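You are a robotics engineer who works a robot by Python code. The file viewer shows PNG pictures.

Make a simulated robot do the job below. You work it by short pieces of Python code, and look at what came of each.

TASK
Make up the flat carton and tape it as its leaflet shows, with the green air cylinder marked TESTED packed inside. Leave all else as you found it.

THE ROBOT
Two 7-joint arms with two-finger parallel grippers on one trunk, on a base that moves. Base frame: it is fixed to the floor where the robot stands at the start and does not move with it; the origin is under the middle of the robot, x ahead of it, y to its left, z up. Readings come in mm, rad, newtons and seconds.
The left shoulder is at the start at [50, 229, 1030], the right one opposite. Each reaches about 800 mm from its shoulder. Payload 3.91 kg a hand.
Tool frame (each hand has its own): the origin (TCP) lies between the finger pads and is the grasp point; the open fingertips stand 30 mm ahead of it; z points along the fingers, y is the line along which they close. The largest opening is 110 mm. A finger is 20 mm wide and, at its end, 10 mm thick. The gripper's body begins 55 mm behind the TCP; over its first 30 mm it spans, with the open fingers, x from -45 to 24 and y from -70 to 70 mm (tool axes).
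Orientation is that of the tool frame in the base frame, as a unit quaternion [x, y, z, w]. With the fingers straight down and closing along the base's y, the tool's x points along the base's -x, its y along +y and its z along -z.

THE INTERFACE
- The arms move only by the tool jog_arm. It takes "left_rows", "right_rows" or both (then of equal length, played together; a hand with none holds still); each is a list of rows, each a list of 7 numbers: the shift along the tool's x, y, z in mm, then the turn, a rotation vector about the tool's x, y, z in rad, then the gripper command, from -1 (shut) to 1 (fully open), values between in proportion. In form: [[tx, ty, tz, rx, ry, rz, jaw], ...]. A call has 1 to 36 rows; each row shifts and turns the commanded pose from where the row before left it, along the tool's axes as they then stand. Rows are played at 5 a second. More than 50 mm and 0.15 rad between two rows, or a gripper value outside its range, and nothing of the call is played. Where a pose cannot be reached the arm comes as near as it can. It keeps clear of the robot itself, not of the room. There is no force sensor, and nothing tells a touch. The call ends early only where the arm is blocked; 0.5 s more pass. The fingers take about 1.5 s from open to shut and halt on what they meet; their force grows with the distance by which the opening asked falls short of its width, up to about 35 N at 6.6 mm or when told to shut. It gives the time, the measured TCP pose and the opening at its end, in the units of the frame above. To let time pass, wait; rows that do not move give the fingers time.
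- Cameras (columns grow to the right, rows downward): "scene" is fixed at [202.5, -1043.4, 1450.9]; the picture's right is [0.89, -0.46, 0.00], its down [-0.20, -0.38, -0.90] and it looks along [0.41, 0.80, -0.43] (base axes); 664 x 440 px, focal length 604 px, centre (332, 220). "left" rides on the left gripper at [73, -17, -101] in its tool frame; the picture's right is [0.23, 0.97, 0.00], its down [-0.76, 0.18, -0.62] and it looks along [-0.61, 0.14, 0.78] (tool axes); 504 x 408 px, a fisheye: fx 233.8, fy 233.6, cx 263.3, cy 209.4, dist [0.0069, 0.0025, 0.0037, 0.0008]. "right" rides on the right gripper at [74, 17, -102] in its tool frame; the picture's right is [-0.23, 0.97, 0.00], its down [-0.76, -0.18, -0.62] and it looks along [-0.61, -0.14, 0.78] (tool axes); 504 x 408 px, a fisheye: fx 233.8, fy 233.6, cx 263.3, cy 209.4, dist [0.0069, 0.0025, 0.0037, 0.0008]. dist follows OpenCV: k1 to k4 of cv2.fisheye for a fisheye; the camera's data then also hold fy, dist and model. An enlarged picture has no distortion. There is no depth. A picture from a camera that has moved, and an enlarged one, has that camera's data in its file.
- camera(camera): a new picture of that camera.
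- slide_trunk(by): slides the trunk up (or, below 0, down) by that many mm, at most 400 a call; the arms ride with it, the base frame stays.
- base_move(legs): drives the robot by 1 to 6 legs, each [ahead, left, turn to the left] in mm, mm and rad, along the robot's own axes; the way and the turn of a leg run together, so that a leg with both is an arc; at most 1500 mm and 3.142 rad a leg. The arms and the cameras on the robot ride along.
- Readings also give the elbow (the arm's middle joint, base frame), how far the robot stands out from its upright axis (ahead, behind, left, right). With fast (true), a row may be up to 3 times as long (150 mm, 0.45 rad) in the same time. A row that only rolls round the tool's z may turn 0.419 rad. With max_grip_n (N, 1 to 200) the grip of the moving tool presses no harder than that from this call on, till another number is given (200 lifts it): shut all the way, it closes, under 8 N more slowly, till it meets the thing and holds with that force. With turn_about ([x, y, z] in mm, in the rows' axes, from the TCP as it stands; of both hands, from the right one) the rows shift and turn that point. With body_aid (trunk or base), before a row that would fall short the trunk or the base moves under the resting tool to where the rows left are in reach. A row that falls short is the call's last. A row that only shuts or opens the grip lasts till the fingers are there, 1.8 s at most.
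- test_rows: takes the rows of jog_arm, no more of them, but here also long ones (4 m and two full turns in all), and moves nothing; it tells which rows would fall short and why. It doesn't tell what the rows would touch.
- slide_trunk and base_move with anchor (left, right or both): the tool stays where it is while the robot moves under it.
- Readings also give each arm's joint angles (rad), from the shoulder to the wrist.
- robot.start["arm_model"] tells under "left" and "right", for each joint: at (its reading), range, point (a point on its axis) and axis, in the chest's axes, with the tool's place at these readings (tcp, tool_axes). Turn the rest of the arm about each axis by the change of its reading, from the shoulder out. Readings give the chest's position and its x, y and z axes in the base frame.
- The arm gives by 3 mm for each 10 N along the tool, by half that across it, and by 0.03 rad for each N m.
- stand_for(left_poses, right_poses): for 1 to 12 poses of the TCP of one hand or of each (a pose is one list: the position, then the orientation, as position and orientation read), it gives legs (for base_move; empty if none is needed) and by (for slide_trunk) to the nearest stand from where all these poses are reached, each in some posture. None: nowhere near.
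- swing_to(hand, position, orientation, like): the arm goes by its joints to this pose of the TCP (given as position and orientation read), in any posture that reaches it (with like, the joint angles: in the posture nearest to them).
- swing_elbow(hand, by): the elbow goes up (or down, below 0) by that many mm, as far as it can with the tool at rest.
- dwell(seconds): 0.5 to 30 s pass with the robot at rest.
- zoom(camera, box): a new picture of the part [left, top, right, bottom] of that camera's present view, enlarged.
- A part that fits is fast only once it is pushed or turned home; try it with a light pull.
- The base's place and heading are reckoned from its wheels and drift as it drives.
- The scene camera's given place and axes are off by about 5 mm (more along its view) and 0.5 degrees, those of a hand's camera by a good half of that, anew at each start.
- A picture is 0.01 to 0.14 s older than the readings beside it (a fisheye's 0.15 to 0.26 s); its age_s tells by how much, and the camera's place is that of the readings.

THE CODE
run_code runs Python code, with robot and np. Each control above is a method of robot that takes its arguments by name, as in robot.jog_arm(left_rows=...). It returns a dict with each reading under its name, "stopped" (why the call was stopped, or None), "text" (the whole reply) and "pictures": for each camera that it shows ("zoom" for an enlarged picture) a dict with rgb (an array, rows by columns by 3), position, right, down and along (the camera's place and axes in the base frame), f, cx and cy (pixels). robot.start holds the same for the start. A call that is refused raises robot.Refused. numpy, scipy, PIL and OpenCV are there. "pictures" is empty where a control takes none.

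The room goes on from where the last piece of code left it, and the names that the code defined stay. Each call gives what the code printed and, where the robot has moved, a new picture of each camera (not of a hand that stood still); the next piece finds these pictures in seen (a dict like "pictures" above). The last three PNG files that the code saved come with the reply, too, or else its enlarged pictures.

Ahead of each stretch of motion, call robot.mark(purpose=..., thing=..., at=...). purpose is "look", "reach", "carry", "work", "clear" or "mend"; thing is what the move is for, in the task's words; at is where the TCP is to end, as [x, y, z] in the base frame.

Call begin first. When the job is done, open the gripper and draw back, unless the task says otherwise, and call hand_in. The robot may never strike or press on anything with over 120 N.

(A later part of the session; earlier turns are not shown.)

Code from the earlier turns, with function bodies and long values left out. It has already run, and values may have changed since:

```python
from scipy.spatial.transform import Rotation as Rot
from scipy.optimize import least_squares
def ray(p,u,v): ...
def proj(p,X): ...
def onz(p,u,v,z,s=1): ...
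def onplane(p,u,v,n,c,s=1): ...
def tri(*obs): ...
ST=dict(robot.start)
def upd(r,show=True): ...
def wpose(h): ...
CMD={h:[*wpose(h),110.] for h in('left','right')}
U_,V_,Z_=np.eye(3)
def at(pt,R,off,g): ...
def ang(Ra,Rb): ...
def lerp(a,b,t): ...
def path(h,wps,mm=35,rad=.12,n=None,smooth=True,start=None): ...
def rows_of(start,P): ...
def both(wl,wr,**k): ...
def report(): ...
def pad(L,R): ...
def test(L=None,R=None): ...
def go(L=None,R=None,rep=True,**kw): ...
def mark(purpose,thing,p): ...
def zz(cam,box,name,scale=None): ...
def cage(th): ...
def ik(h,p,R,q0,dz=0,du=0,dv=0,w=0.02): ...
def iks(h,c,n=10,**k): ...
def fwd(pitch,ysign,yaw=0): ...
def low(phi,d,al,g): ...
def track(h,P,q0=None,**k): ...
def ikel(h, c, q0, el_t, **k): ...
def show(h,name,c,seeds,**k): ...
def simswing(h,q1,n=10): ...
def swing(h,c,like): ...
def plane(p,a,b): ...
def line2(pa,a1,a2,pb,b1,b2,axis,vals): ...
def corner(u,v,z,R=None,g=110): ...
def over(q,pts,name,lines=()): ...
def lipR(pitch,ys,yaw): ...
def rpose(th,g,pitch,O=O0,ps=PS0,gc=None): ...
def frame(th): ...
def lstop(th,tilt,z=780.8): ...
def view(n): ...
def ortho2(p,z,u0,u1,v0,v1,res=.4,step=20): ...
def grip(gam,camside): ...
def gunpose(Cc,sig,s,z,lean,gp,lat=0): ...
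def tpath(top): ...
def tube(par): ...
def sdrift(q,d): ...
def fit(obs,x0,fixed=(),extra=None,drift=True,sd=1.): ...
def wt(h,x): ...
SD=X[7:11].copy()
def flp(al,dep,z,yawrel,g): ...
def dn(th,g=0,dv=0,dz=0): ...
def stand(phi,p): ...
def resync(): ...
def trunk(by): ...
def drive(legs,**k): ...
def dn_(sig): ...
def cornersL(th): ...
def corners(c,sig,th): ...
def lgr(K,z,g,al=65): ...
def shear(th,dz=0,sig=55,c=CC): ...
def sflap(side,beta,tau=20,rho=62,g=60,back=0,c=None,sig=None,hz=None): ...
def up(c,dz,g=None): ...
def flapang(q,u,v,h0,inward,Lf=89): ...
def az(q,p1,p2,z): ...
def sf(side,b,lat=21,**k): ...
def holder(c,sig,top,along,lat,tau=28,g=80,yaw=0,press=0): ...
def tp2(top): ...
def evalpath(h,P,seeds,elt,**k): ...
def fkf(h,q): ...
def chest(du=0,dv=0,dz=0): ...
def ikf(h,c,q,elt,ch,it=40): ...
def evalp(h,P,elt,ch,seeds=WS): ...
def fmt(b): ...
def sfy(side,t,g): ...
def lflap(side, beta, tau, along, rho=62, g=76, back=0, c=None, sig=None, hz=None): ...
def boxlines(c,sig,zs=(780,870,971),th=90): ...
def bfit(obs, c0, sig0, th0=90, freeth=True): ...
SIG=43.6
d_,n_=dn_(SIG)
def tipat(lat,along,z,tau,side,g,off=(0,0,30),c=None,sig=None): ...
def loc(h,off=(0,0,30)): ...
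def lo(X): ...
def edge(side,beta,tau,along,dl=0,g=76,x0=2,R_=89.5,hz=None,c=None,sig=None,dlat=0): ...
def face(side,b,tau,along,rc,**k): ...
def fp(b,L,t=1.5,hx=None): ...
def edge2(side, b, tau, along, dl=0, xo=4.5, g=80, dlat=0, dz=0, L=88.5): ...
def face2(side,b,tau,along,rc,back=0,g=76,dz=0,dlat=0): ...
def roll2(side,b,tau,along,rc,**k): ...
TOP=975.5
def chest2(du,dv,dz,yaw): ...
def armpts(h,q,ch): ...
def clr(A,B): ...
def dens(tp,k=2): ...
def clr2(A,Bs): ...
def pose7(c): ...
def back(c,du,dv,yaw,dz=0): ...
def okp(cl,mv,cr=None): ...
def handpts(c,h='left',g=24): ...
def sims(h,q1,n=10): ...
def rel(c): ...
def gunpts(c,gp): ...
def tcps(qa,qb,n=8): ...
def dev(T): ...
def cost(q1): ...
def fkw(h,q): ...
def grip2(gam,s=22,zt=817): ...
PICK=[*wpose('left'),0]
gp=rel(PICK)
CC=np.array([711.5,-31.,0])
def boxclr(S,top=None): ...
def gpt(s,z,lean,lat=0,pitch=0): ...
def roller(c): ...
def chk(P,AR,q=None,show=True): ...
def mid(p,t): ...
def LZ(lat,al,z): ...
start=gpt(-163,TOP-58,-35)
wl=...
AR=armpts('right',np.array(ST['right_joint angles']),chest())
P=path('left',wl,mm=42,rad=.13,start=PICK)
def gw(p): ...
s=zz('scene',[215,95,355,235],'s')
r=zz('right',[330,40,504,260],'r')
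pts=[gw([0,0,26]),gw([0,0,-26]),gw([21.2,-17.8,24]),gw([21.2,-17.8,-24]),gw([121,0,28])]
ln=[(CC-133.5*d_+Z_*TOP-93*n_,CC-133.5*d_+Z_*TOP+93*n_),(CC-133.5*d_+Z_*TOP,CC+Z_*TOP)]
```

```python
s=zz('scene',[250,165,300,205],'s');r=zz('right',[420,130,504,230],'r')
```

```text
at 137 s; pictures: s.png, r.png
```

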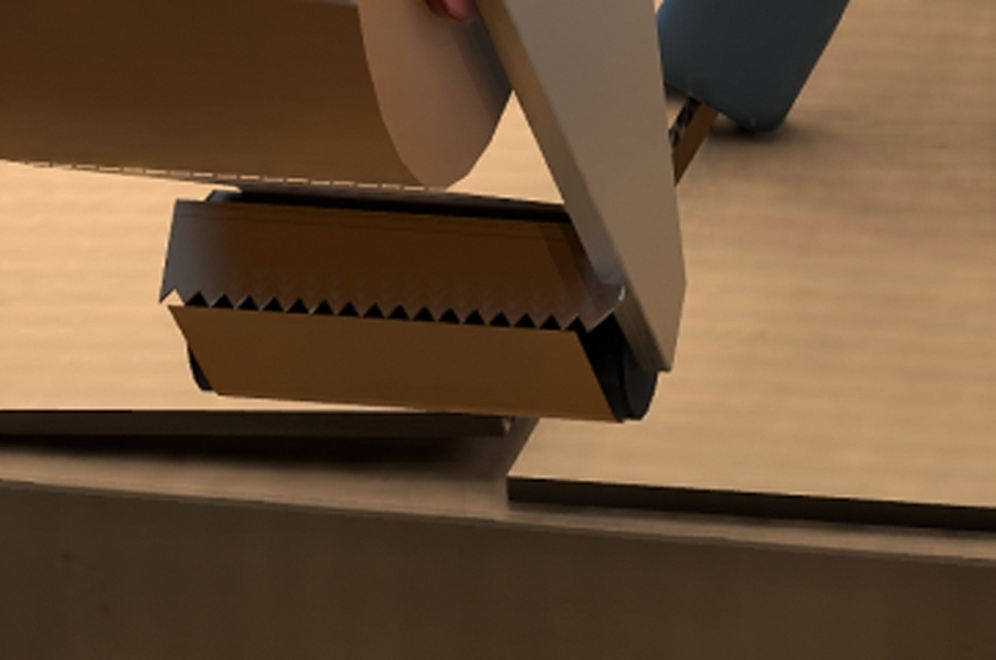

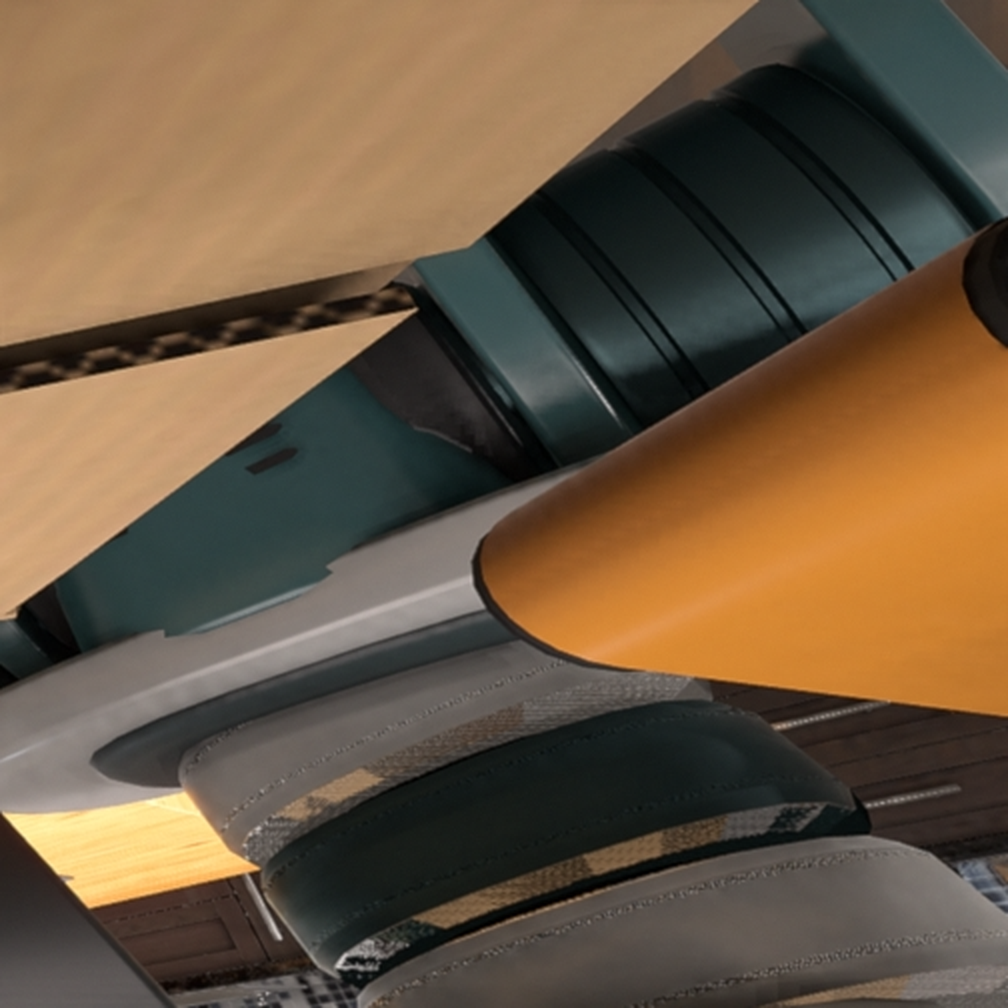

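```python
r2=zz('right',[330,40,504,260],'r2')
Xc=onz(r2,638,685,974.3);print('CD corner',lo(Xc),tri((r2,638,685),(sdrift(s,SD),510,477)))
S1=dict(sdrift(s,SD));o_,dd=ray(S1,510,477);S1['position']=np.array(S1['position'])+(Xc-(o_+dd*((Xc-o_)@dd)))
print('shift',(S1['position']-o_).round(1))
def circ(c,rr,lat): return np.array([c+n_*lat+rr*(d_*np.cos(t)+Z_*np.sin(t)) for t in np.linspace(0,2*np.pi,120)])
def resid(x):
    c=CC+n_*x[0]+d_*x[1]+Z_*x[2];rr,hw=x[3],x[4];out=[]
    for q,sc,lat,pp in((r2,5,hw,[(820,693),(880,661),(925,748),(850,728)]),(r2,4,-hw,[(636,802),(700,843),(655,829)]),(S1,10,hw,[(632,421),(654,385),(613,405)]),(S1,10,-hw,[(208,390),(187,345),(215,190)])):
        uv=proj(q,circ(c,rr,lat))
        for p in pp: out.append(np.linalg.norm(uv-p,axis=1).min()/sc)
    return np.r_[out,(rr-12.5)/1,(hw-26)/2]
f=least_squares(resid,[-2,-152,1005,12.5,26],diff_step=1e-3,x_scale=1);print(f.x.round(1),f.fun.round(1),'model',lo(gw([0,0,0])))
c=CC+n_*f.x[0]+d_*f.x[1]+Z_*f.x[2]
over(r2,list(circ(c,f.x[3],f.x[4])[::8])+list(circ(c,f.x[3],-f.x[4])[::8]),'r2');over(S1,list(circ(c,f.x[3],f.x[4])[::8])+list(circ(c,f.x[3],-f.x[4])[::8]),'s')
print('blade',lo(onplane(S1,168,306,n_,CC@n_+f.x[0]-24)),lo(onplane(S1,575,331,n_,CC@n_+f.x[0]+24)),'model',lo(gw([21.2,-17.8,24])))
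```

```text
CD corner [   1.6 -126.6  974.3] (array([ 617.9, -118.9,  974. ]), [1.2, 1.2])
shift [ 3.  -2.  -0.2]
[  -2.8 -146.2 1006.    13.    24.3] [ 0.2  1.2  0.5  0.6  0.7  0.1  0.3  0.9  1.4  0.3  0.3  0.9  0.3  0.5 -0.8] model [  -2.8 -156.9 1001.5]
blade [ -26.8 -170.7 1012.9] [  21.2 -170.5 1013. ] model [ -26.7 -183.6 1009.4]
at 137 s; pictures: r2.png, s.png
```

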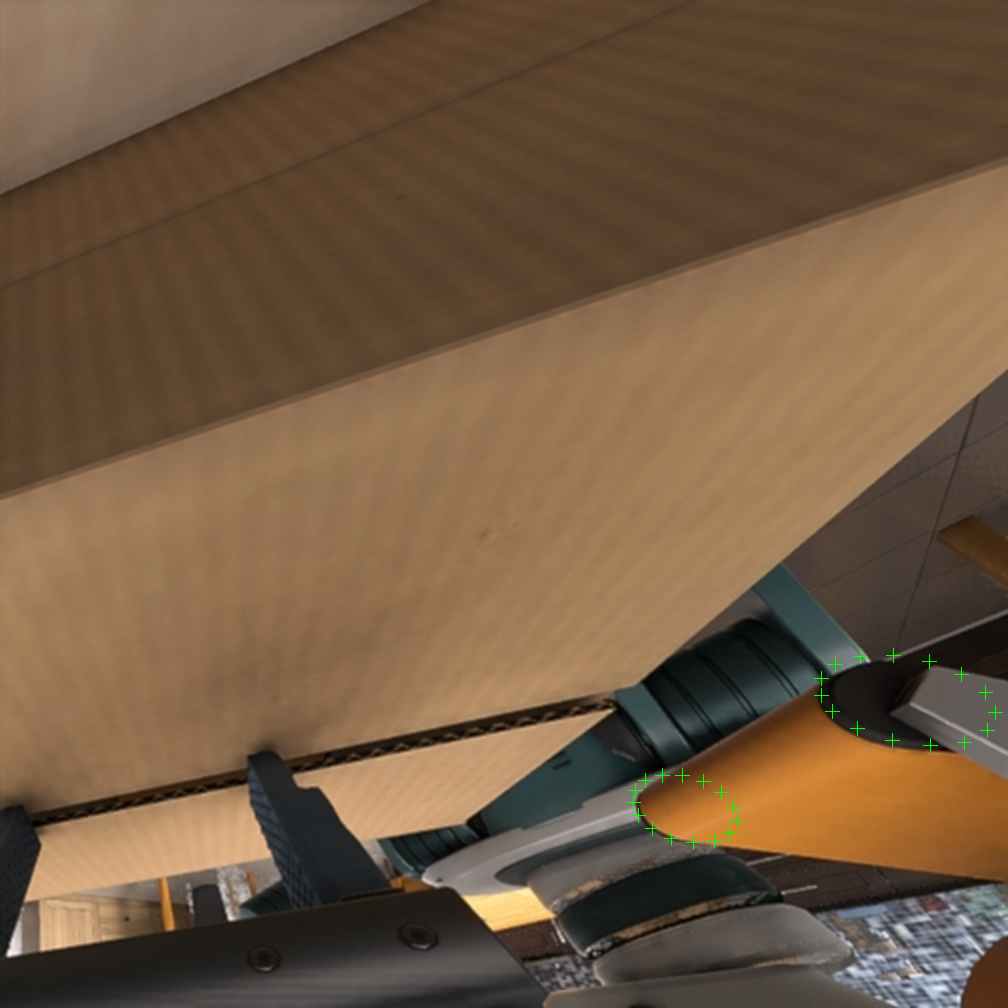

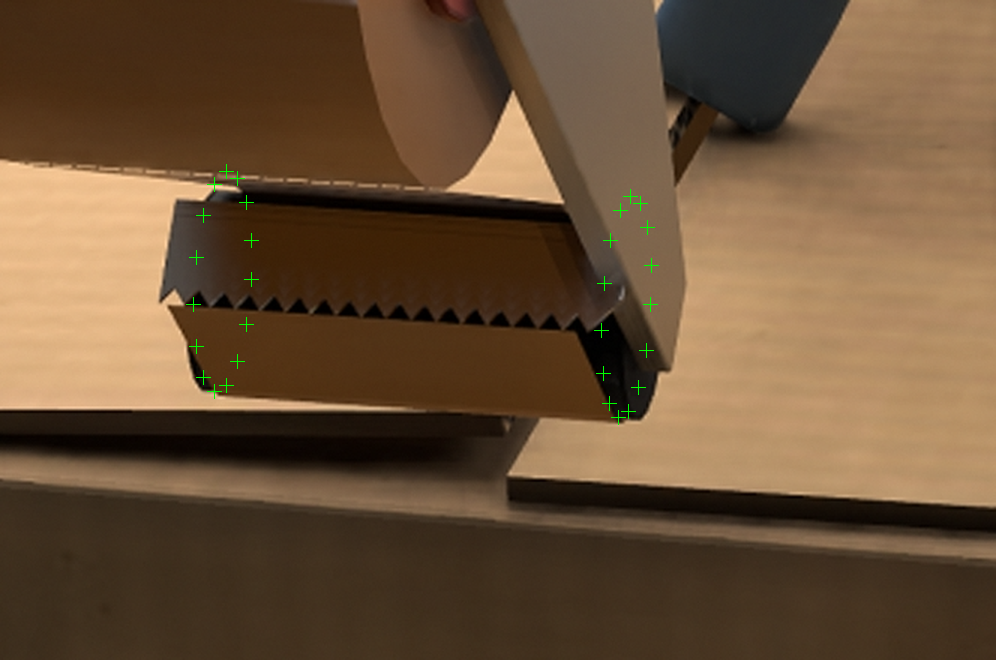

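```python
NW=-140.5;TP=971.;LT=1.
def G(s,z,lean): return gpt(s,z,lean,lat=LT)
P=path('left',[G(-168,TP+5,-34),G(-164,TP-45,-35),G(-158,TP-65,-35)],mm=24)+[G(-153,TP-65,-35),G(-149,TP-65,-35),G(-145.5,TP-65,-35)]
test(L=P);chk(P[-1:],AR)
mark('work','tape (stick its end on the carton\'s end wall)',P[-1])
go(L=P)
s=zz('scene',[215,130,355,270],'s');print(lo(gw([0,0,0])))
```

```text
every row is in reach
[  -7. -195. 1092.] rol [   1. -146.  906.] e0 m0.28 [ 0.3  0.2 -1.2  2.2 -0.4 -0.7  0.6] box -1/57 right 61/93 wx 205 gx 283 low 893
left [ 564.4 -159.4 1089.6] err [-1.   1.5 -2.1] rot [-0.01   0.011 -0.006] gap 22.0 q [ 0.28  0.17 -1.15  2.24 -0.39 -0.69  0.55] elb [355. 225. 928.]
right [ 743.9  -19.9 1004.9] err [0.8 0.6 7.7] rot [ 0.011  0.008 -0.001] gap 80.5 q [ 1.61  0.23 -1.83  1.07  2.24 -1.33 -1.56] elb [ 606. -302. 1229.]
[  -0.5 -148.1  903.2]
at 139 s; pictures: scene, left, s.png
```

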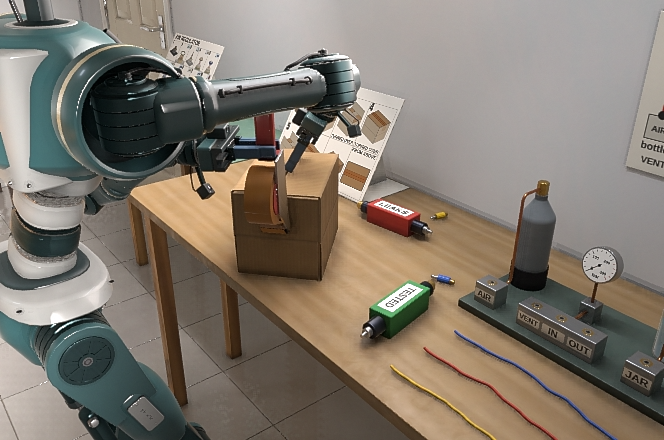

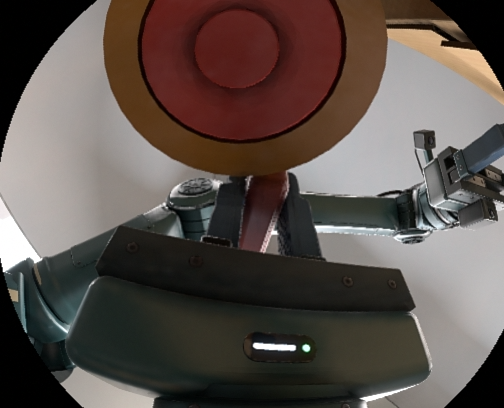

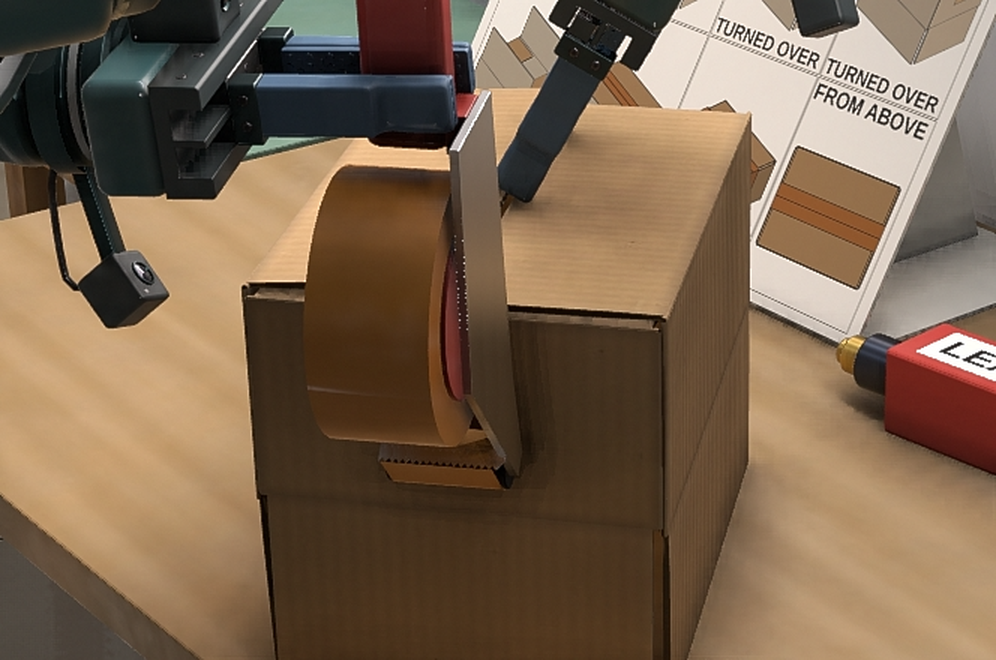

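```python
def tq():
    p,R=wpose('left');rv=Rot.from_matrix(R@CMD['left'][1].T).as_rotvec();print('roller',lo(gw([0,0,0])),'cmd',lo(roller(CMD['left'])),'twist n %.3f d %.3f z %.3f'%(rv@n_,rv@d_,rv[2]))
P=[G(-142,TP-64,-35),G(-141,TP-63,-35),G(-141,TP-56,-35),G(-141,TP-47,-35),G(-141,TP-38,-35)]
mark('work','tape (roll it up the end wall)',P[-1])
go(L=P);tq()
s=zz('scene',[245,190,315,260],'s')
```

```text
left [ 568.3 -158.9 1116.9] err [-0.4 -1.1 -1.8] rot [-0.018  0.02  -0.006] gap 22.0 q [ 0.35  0.14 -1.13  2.28 -0.31 -0.78  0.52] elb [378. 218. 935.]
right [ 743.7  -20.2 1005.1] err [0.7 0.3 7.9] rot [ 0.011  0.008 -0.001] gap 80.0 q [ 1.61  0.23 -1.83  1.07  2.24 -1.33 -1.56] elb [ 606. -303. 1230.]
roller [   1.6 -147.2  930. ] cmd [   1. -141.  933.] twist n -0.027 d 0.001 z -0.006
at 141 s; pictures: scene, left, s.png
```

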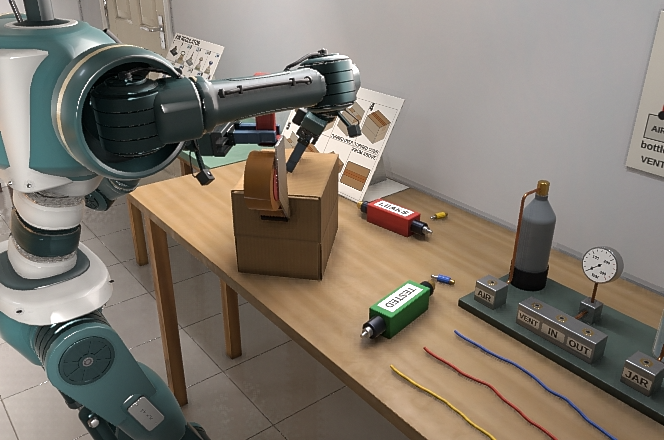

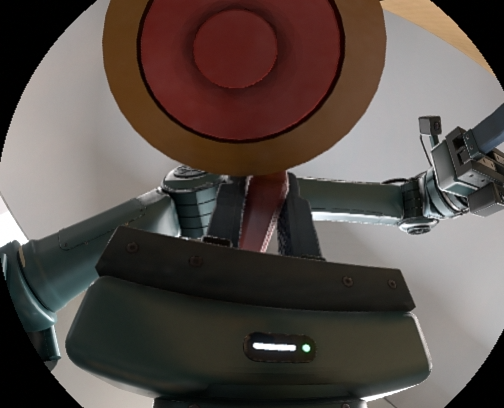

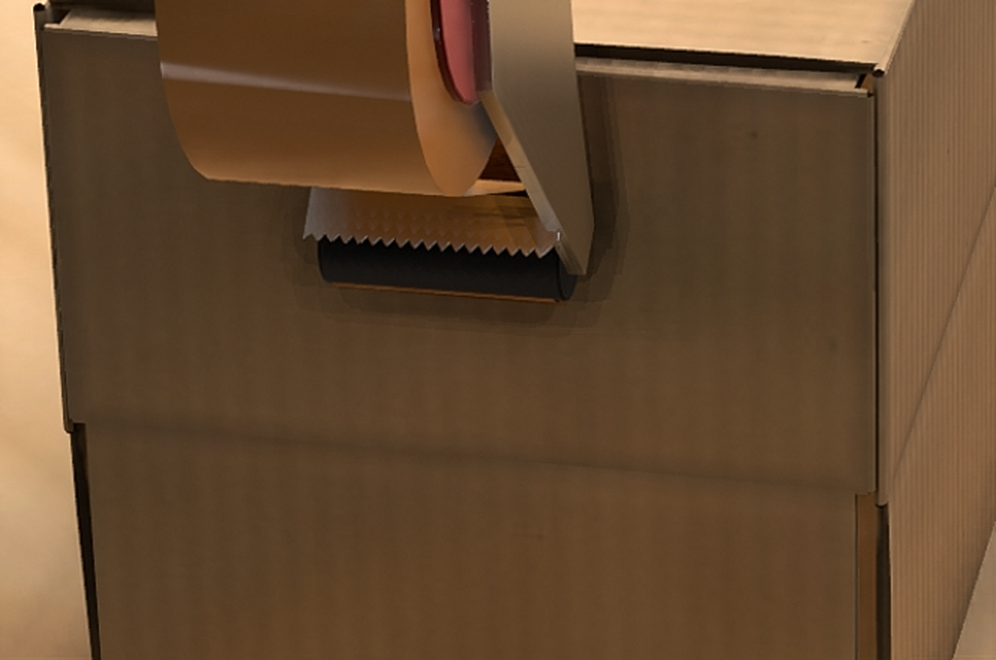

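```python
P=[G(-141,TP-28,-35),G(-141,TP-18,-35),G(-141,TP-8,-35)]
go(L=P);tq()
s=zz('scene',[245,180,315,250],'s')
```

```text
left [ 567.2 -158.2 1146.9] err [-1.5 -0.4 -1.8] rot [-0.017  0.015 -0.007] gap 22.0 q [ 0.42  0.1  -1.12  2.32 -0.25 -0.89  0.51] elb [399. 208. 944.]
right [ 743.8  -20.2 1005.1] err [0.8 0.3 7.9] rot [ 0.011  0.008 -0.001] gap 80.0 q [ 1.61  0.23 -1.83  1.07  2.24 -1.33 -1.56] elb [ 606. -303. 1230.]
roller [   1.  -146.7  960.2] cmd [   1. -141.  963.] twist n -0.023 d -0.002 z -0.007
at 142 s; pictures: scene, left, s.png
```

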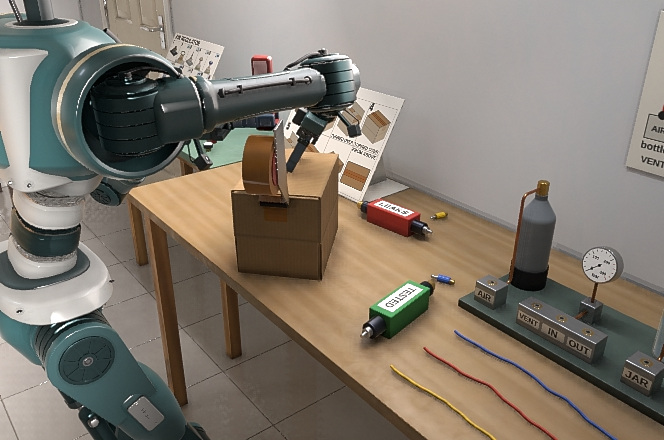

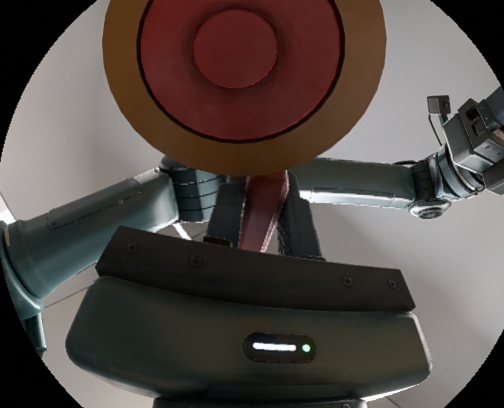

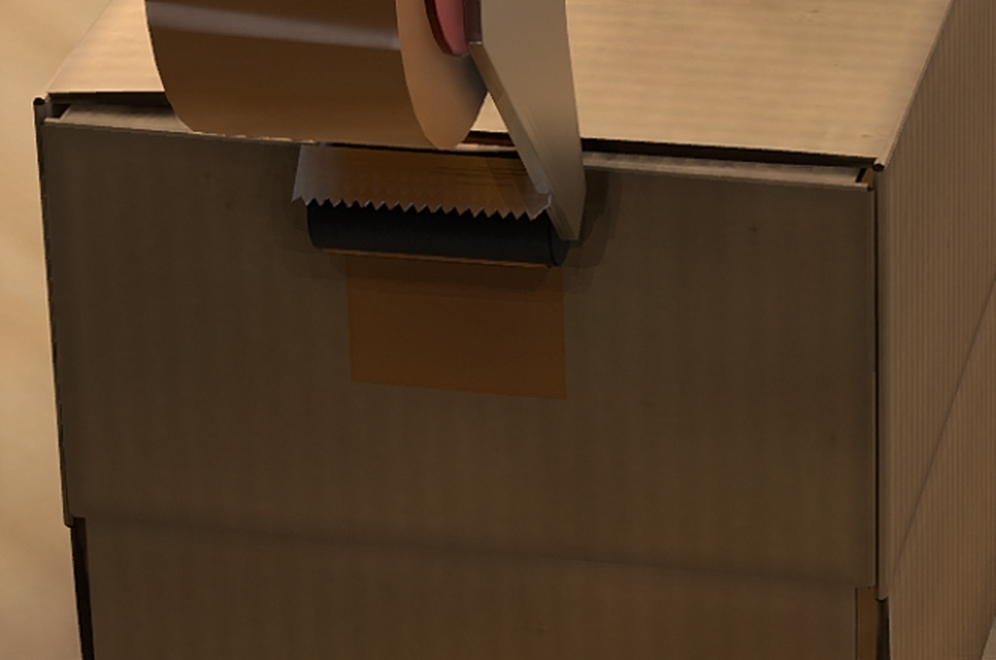

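```python
P=[G(-141,972,-35),G(-139,979,-34.5),G(-134,983,-34),G(-127,983,-33),G(-118,982.5,-32),G(-107,982,-31),G(-95,982,-30)]
chk(P[-1:],AR)
mark('work','tape (roll it along the seam)',P[-1])
go(L=P);tq()
s=zz('scene',[235,150,325,240],'s');r=zz('right',[300,60,504,260],'r')
```

```text
[  -7. -128. 1171.] rol [  1. -95. 982.] e0 m0.19 [ 0.5  0.2 -0.9  2.3  0.  -0.9  0.5] box -6/89 right 52/47 wx 256 gx 329 low 969
left [ 614.  -113.7 1172.4] err [0.1 1.1 1.1] rot [ 0.003 -0.009 -0.001] gap 22.0 q [ 0.53  0.21 -0.95  2.33  0.01 -0.86  0.52] elb [426. 245. 965.]
right [ 743.5  -20.4 1005. ] err [0.5 0.2 7.8] rot [ 0.01   0.006 -0.003] gap 80.3 q [ 1.61  0.23 -1.83  1.07  2.24 -1.33 -1.56] elb [ 606. -304. 1231.]
roller [  1.1 -92.7 983.4] cmd [  1. -95. 982.] twist n 0.008 d -0.004 z -0.001
at 143 s; pictures: scene, left, s.png, r.png
```

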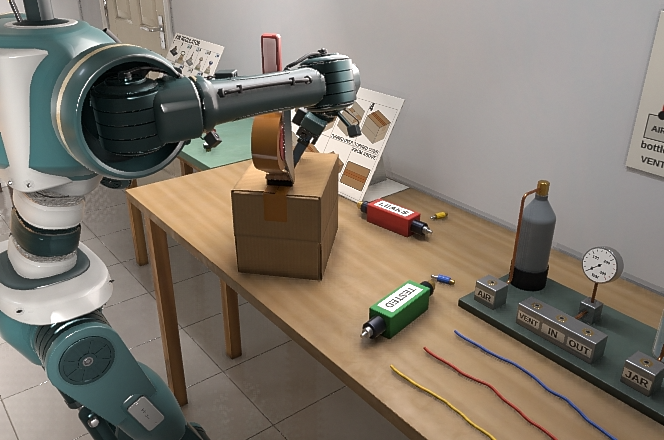

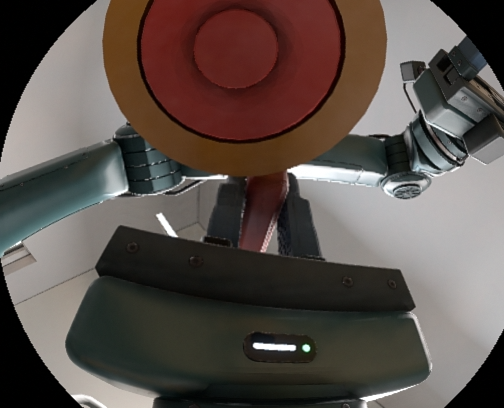

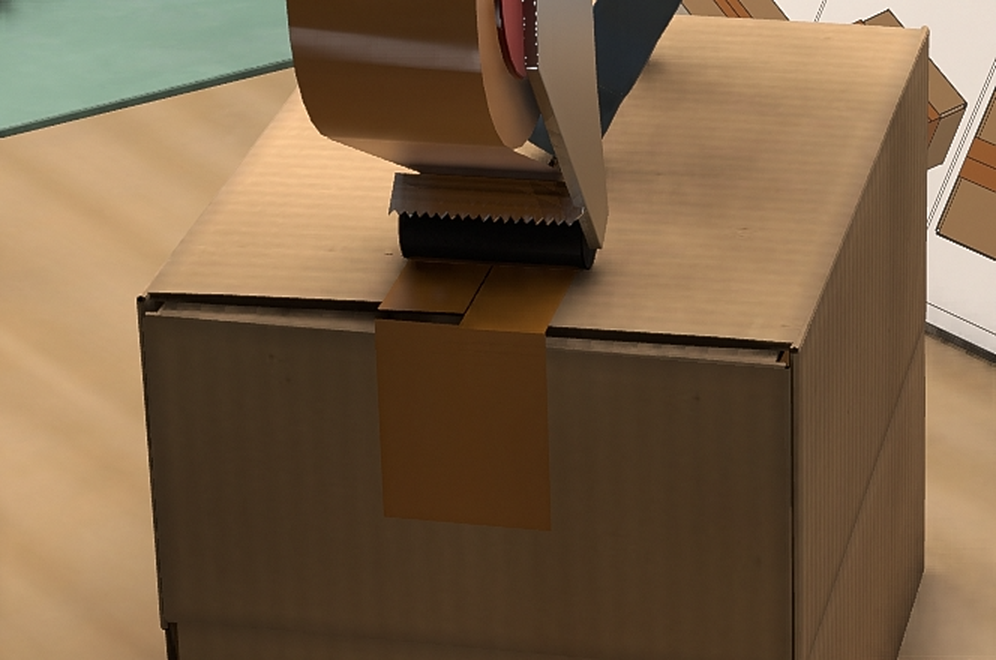

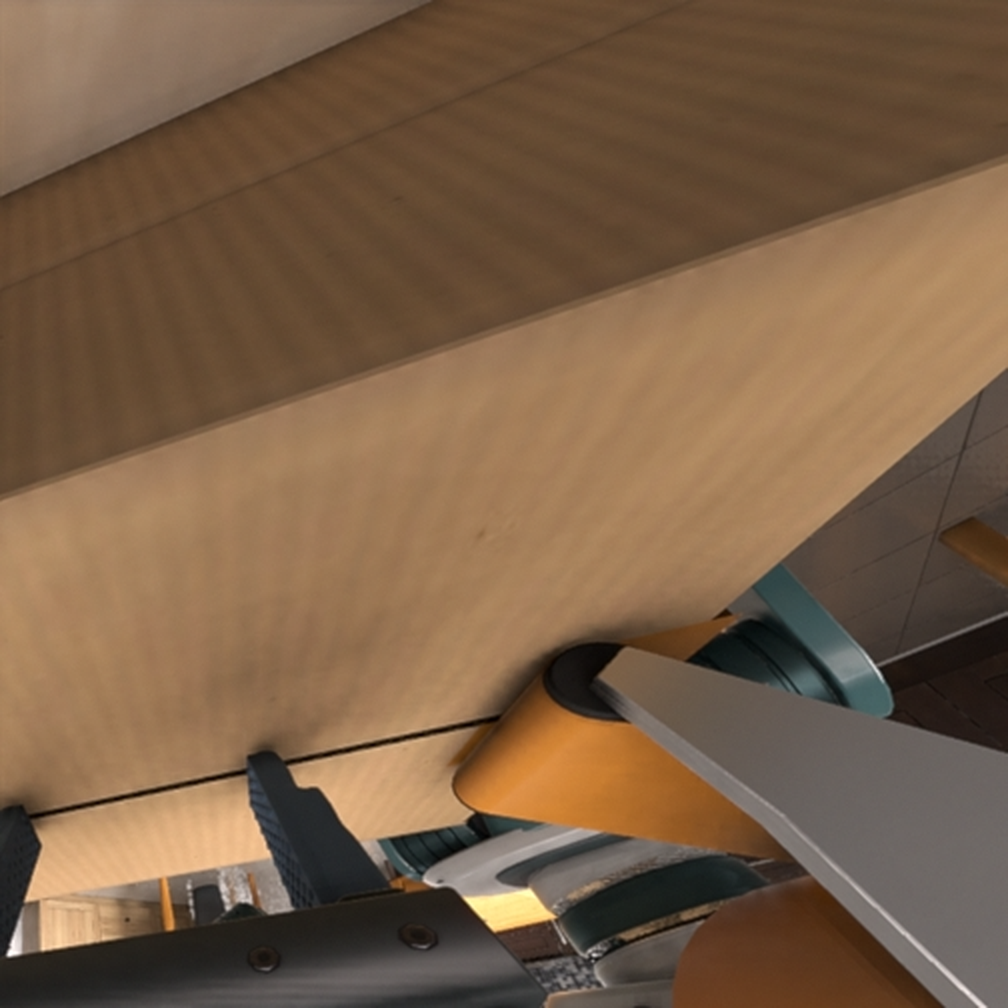

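```python
def H(lat,z,al=30,tau=28): return tipat(lat,al,z,tau,1,80,off=(10,0,30))
R=[H(8,971),H(10,979),H(22,987),H(45,988),H(65,985),H(69,977),H(69,972),H(69,968.5)]
L=[G(-95,981,-30),G(-95,980.5,-30)]
test(L,R);mark('work','carton (steady it clear of the seam)',R[-1])
go(L,R);tq()
AR=armpts('right',np.array(ST['right_joint angles']),chest())
P=[G(s_,980.5,np.interp(s_,[-95,0,105],[-30,-20,0])) for s_ in np.linspace(-80,100,10)]
chk(P[::3],AR);test(L=P)
s=zz('scene',[235,140,345,240],'s')
```

```text
every row is in reach
left [ 613.8 -113.5 1171.3] err [-0.   1.2  1.5] rot [ 0.003 -0.011 -0.003] gap 22.0 q [ 0.53  0.21 -0.95  2.33  0.01 -0.86  0.52] elb [425. 243. 964.]
right [ 783.3  -64.3 1006.2] err [-1.1 -0.2  6.5] rot [ 0.01   0.006 -0.003] gap 80.4 q [ 1.58  0.23 -1.82  0.87  2.24 -1.44 -1.72] elb [ 608. -305. 1220.]
roller [  1.1 -92.4 982.4] cmd [  1.  -95.  980.5] twist n 0.010 d -0.005 z -0.003
[  -7. -108. 1171.] rol [  1. -80. 980.] e0 m0.20 [ 0.5  0.2 -0.9  2.3  0.1 -0.8  0.5] box -8/88 right 57/75 wx 270 gx 341 low 967
[  -7.  -27. 1173.] rol [  1. -20. 980.] e0 m0.30 [ 0.6  0.4 -0.7  2.2  0.4 -0.7  0.5] box -8/93 right 25/78 wx 331 gx 398 low 967
[  -7.   65. 1171.] rol [  1.  40. 980.] e0 m0.51 [ 0.6  0.5 -0.6  2.   0.9 -0.6  0.3] box -8/97 right 35/88 wx 401 gx 458 low 967
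[  -7.  163. 1162.] rol [  1. 100. 980.] e0 m0.81 [ 0.7  0.5 -0.5  1.7  1.4 -0.5 -0. ] box -8/98 right 31/113 wx 475 gx 521 low 967
every row is in reach
at 145 s; pictures: scene, right, s.png
```

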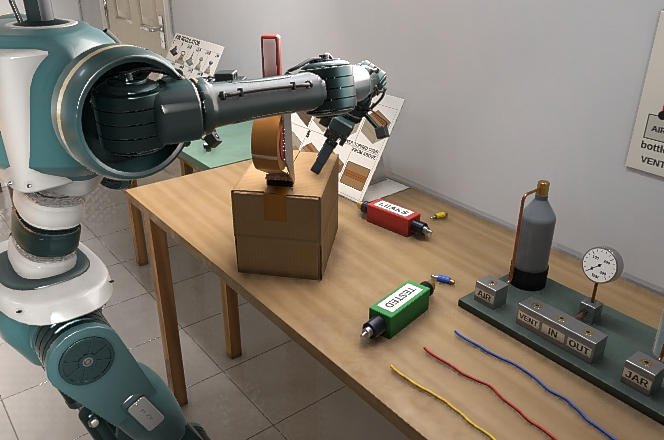

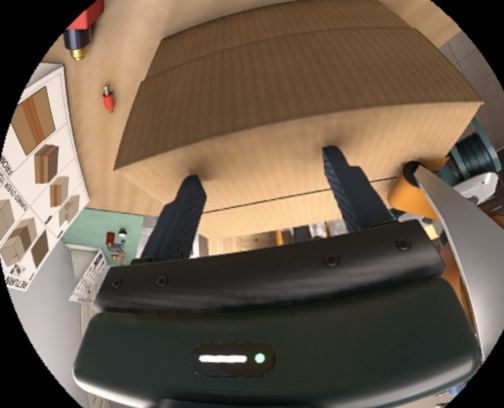

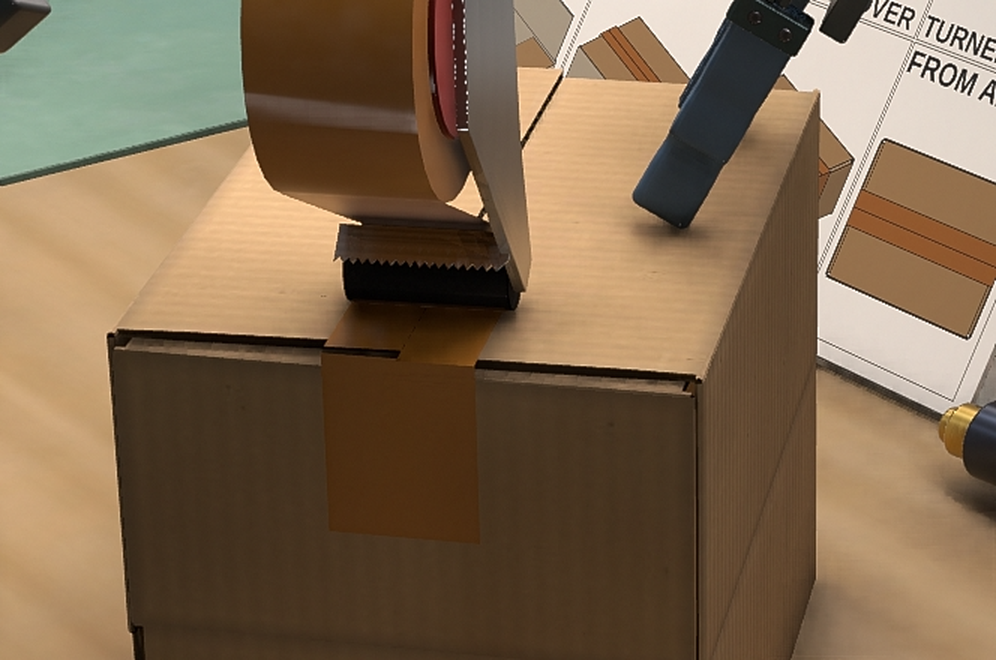

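```python
P=[G(s_,np.interp(s_,[-95,110],[980.5,981]),np.interp(s_,[-95,0,60,110],[-30,-22,-14,0])) for s_ in [-84,-68,-50,-30,-10,10,30,50,70,88,102,112]]
chk(P[::3],AR);test(L=P)
mark('work','tape (roll it along the seam)',P[-1])
go(L=P);tq()
s=zz('scene',[235,100,385,240],'s');r=zz('right',[60,110,260,280],'r')
over(r,[gw([0,0,26]),gw([0,0,-26])],'r')
```

```text
[  -7. -114. 1170.] rol [  1. -84. 980.] e0 m0.19 [ 0.5  0.2 -0.9  2.3  0.1 -0.8  0.5] box -7/88 right 60/75 wx 265 gx 337 low 967
[  -7.  -45. 1172.] rol [  1. -30. 981.] e0 m0.27 [ 0.6  0.3 -0.7  2.2  0.3 -0.7  0.5] box -7/91 right 27/81 wx 318 gx 386 low 967
[  -7.   37. 1173.] rol [  1.  30. 981.] e0 m0.43 [ 0.6  0.4 -0.6  2.1  0.7 -0.6  0.3] box -7/95 right 34/87 wx 380 gx 442 low 967
[  -7.  134. 1168.] rol [  1.  88. 981.] e0 m0.71 [ 0.7  0.5 -0.5  1.8  1.2 -0.5  0. ] box -7/99 right 26/102 wx 453 gx 504 low 967
every row is in reach
left [ 835.4   99.5 1164.6] err [-0.2  3.2  2.9] rot [-0.013  0.003  0.007] gap 22.0 q [ 1.44  0.85 -1.61  1.65  1.26  0.19  0.74] elb [ 473.  419. 1192.]
right [ 783.3  -64.3 1006.1] err [-1.1 -0.2  6.4] rot [ 0.01   0.006 -0.003] gap 80.3 q [ 1.58  0.23 -1.82  0.87  2.24 -1.45 -1.72] elb [ 608. -305. 1220.]
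roller [  0.3 112.2 984.7] cmd [  1. 112. 981.] twist n -0.011 d -0.007 z 0.007
at 148 s; pictures: scene, left, s.png, r.png
```

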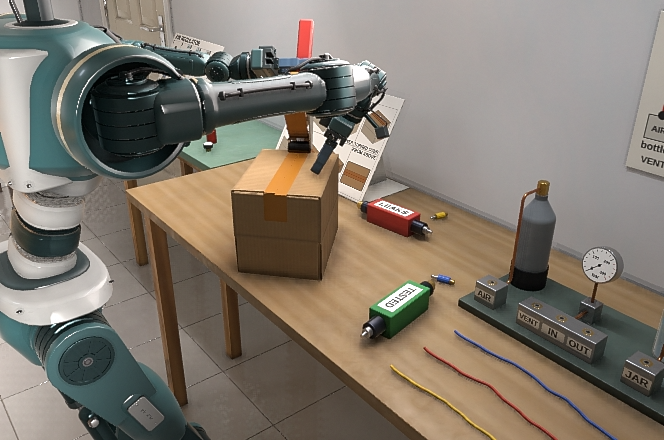

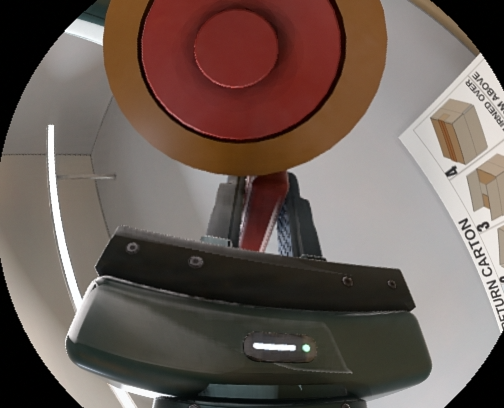

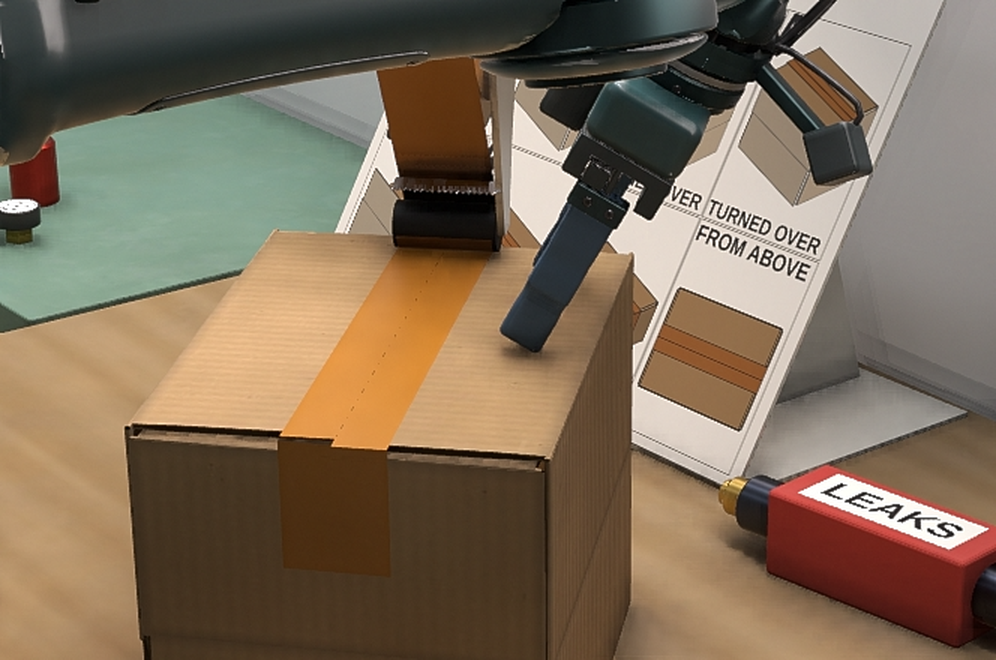

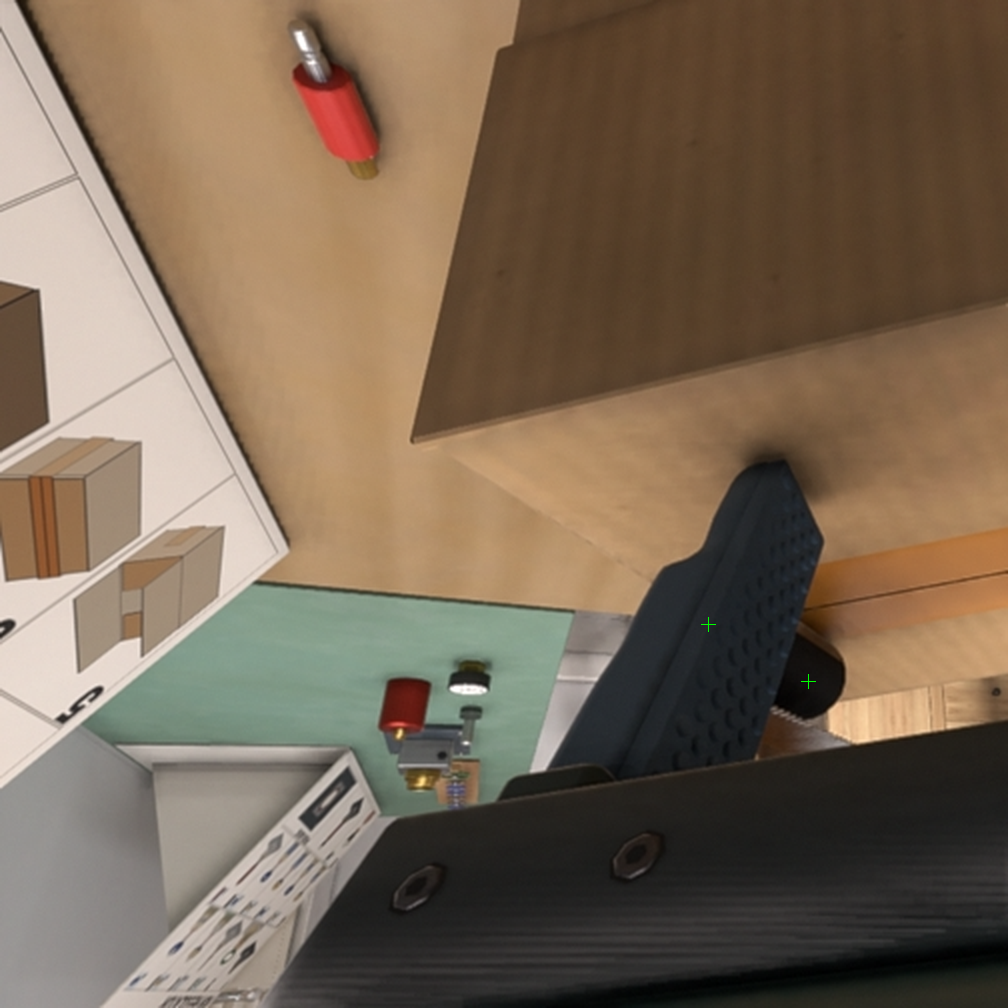

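```python
PA=[G(122,981,4),G(131,980.5,8),G(136,978,11),G(139,974,14),G(139.3,967,17),G(139.3,957,20),G(139.3,944,23),G(139.3,929,25),G(139.3,914,26),G(139.3,902,26)]
PB=[G(139.3,901,22),G(139.5,901,18),G(140,901,14),G(140,901,11),G(140,901,8)]
test(L=PA+PB);chk((PA+PB)[::2],AR)
q=track('left',PA+PB)
```

```text
every row is in reach
[  -7.  200. 1157.] rol [  1. 122. 981.] e1 m0.01 [ 0.8  0.6 -0.6  1.6 -1.5  0.5  3. ] box -7/97 right 43/128 wx 503 gx 546 low 968
[  -7.  235. 1143.] rol [  1. 136. 978.] e0 m0.07 [ 0.8  0.5 -0.5  1.4 -1.4  0.6  2.9] box -9/96 right 54/145 wx 529 gx 569 low 965
[  -7.  255. 1121.] rol [  1. 139. 967.] e0 m0.13 [ 0.8  0.5 -0.5  1.3 -1.3  0.6  2.9] box -7/88 right 58/153 wx 544 gx 577 low 954
[  -7.  270. 1085.] rol [  1. 139. 944.] e0 m0.23 [ 0.8  0.5 -0.5  1.2 -1.1  0.6  2.8] box -7/70 right 67/158 wx 555 gx 577 low 931
[  -7.  278. 1048.] rol [  1. 139. 914.] e0 m0.36 [ 0.8  0.4 -0.5  1.1 -1.   0.7  2.6] box -7/53 right 70/161 wx 561 gx 577 low 901
[  -7.  268. 1044.] rol [  1. 139. 901.] e0 m0.43 [ 0.8  0.4 -0.5  1.1 -1.   0.6  2.6] box -7/43 right 63/150 wx 554 gx 577 low 888
[  -7.  247. 1060.] rol [  1. 140. 901.] e0 m0.43 [ 0.7  0.5 -0.5  1.2 -1.1  0.6  2.6] box -6/35 right 53/130 wx 539 gx 577 low 888
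[  -7.  230. 1071.] rol [  1. 140. 901.] e0 m0.44 [ 0.7  0.5 -0.5  1.3 -1.2  0.5  2.6] box -6/30 right 46/115 wx 526 gx 567 low 888
track err 0.0 min margin 0.52 [ 1.44  0.72 -1.9   1.33  1.1   0.52  1.09] elbow [ 495.  392. 1185.]
at 148 s; pictures: scene
```

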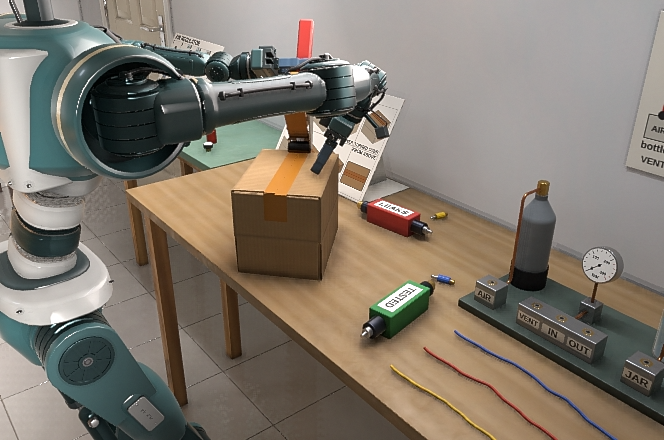

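```python
mark('work','tape (roll it down the far end wall)',PA[-1])
go(L=PA);tq()
s=zz('scene',[235,70,385,240],'s');r=zz('right',[60,110,260,280],'r')
over(r,[gw([0,0,26]),gw([0,0,-26])],'r')
```

```text
left [ 909.3  165.8 1035.6] err [ 1.5  0.6 -0. ] rot [ 0.009 -0.001  0.001] gap 22.0 q [ 1.44  0.59 -2.05  1.01  1.04  0.7   1.59] elb [ 517.  362. 1173.]
right [ 783.5  -64.5 1006.1] err [-0.9 -0.4  6.4] rot [ 0.009  0.009 -0.003] gap 80.3 q [ 1.58  0.24 -1.82  0.88  2.24 -1.45 -1.71] elb [ 608. -305. 1220.]
roller [  0.9 141.7 901. ] cmd [  1.  139.3 902. ] twist n 0.007 d 0.005 z 0.001
at 151 s; pictures: scene, left, s.png, r.png
```

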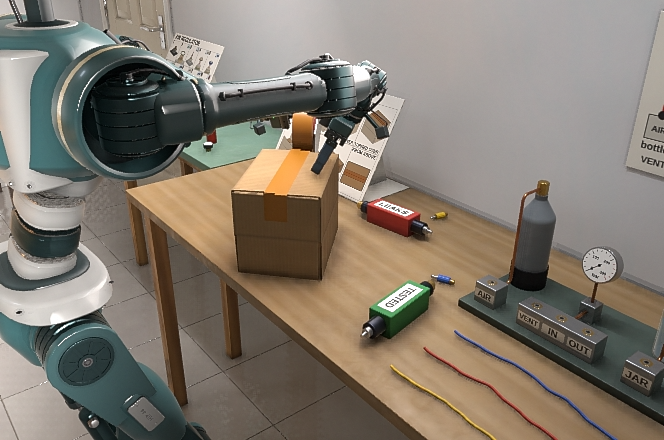

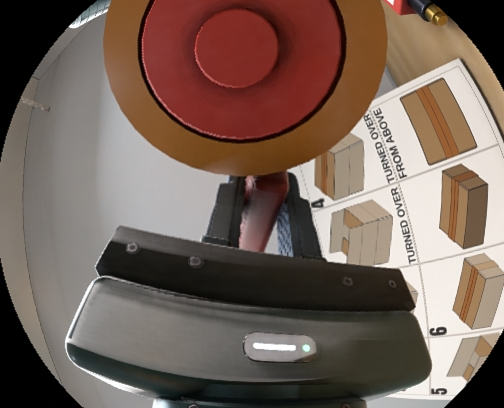

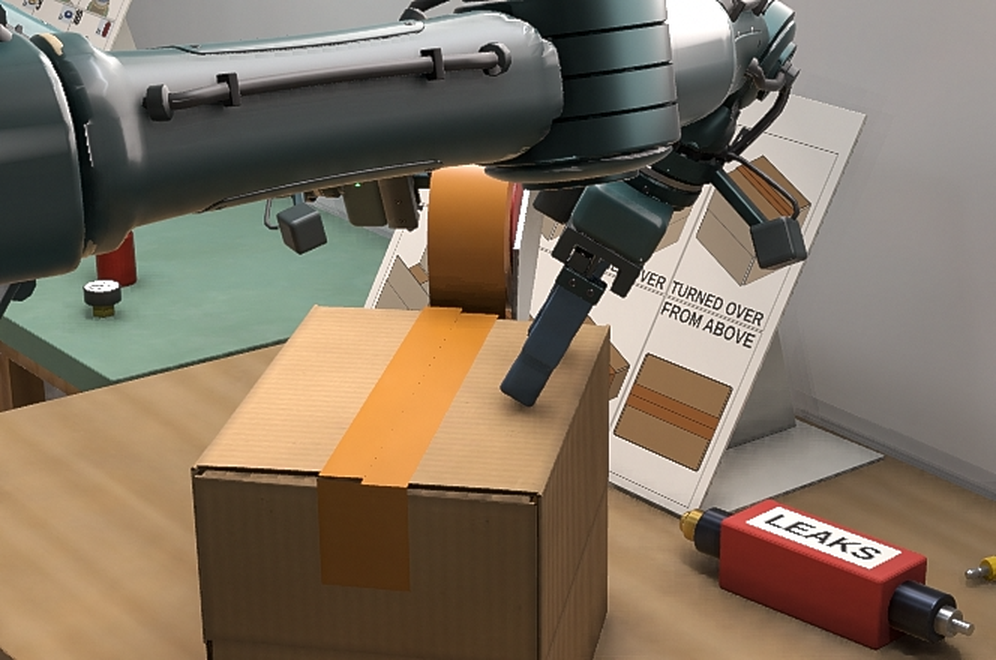

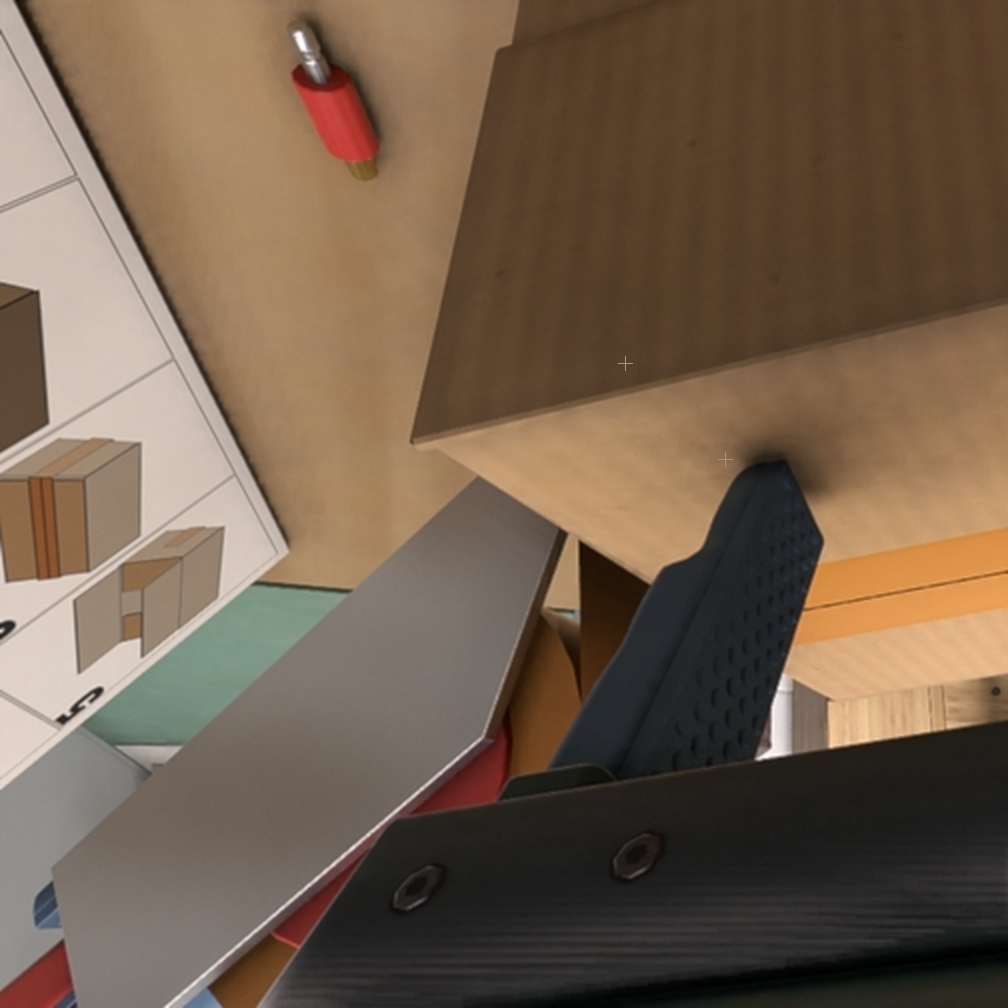

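```python
go(L=[G(137,902,26),G(135.3,902,26)]);tq()
r=zz('right',[60,110,260,280],'r')
```

```text
left [ 905.4  164.  1036.7] err [0.5 1.5 1.1] rot [ 0.015 -0.01   0.004] gap 22.0 q [ 1.44  0.6  -2.04  1.03  1.05  0.69  1.56] elb [ 513.  364. 1177.]
right [ 783.2  -64.6 1006.1] err [-1.3 -0.6  6.4] rot [ 0.01   0.009 -0.001] gap 80.3 q [ 1.58  0.24 -1.82  0.88  2.24 -1.45 -1.72] elb [ 608. -305. 1220.]
roller [  0.2 139.1 900.6] cmd [  1.  135.3 902. ] twist n 0.018 d 0.004 z 0.004
at 152 s; pictures: scene, r.png
```

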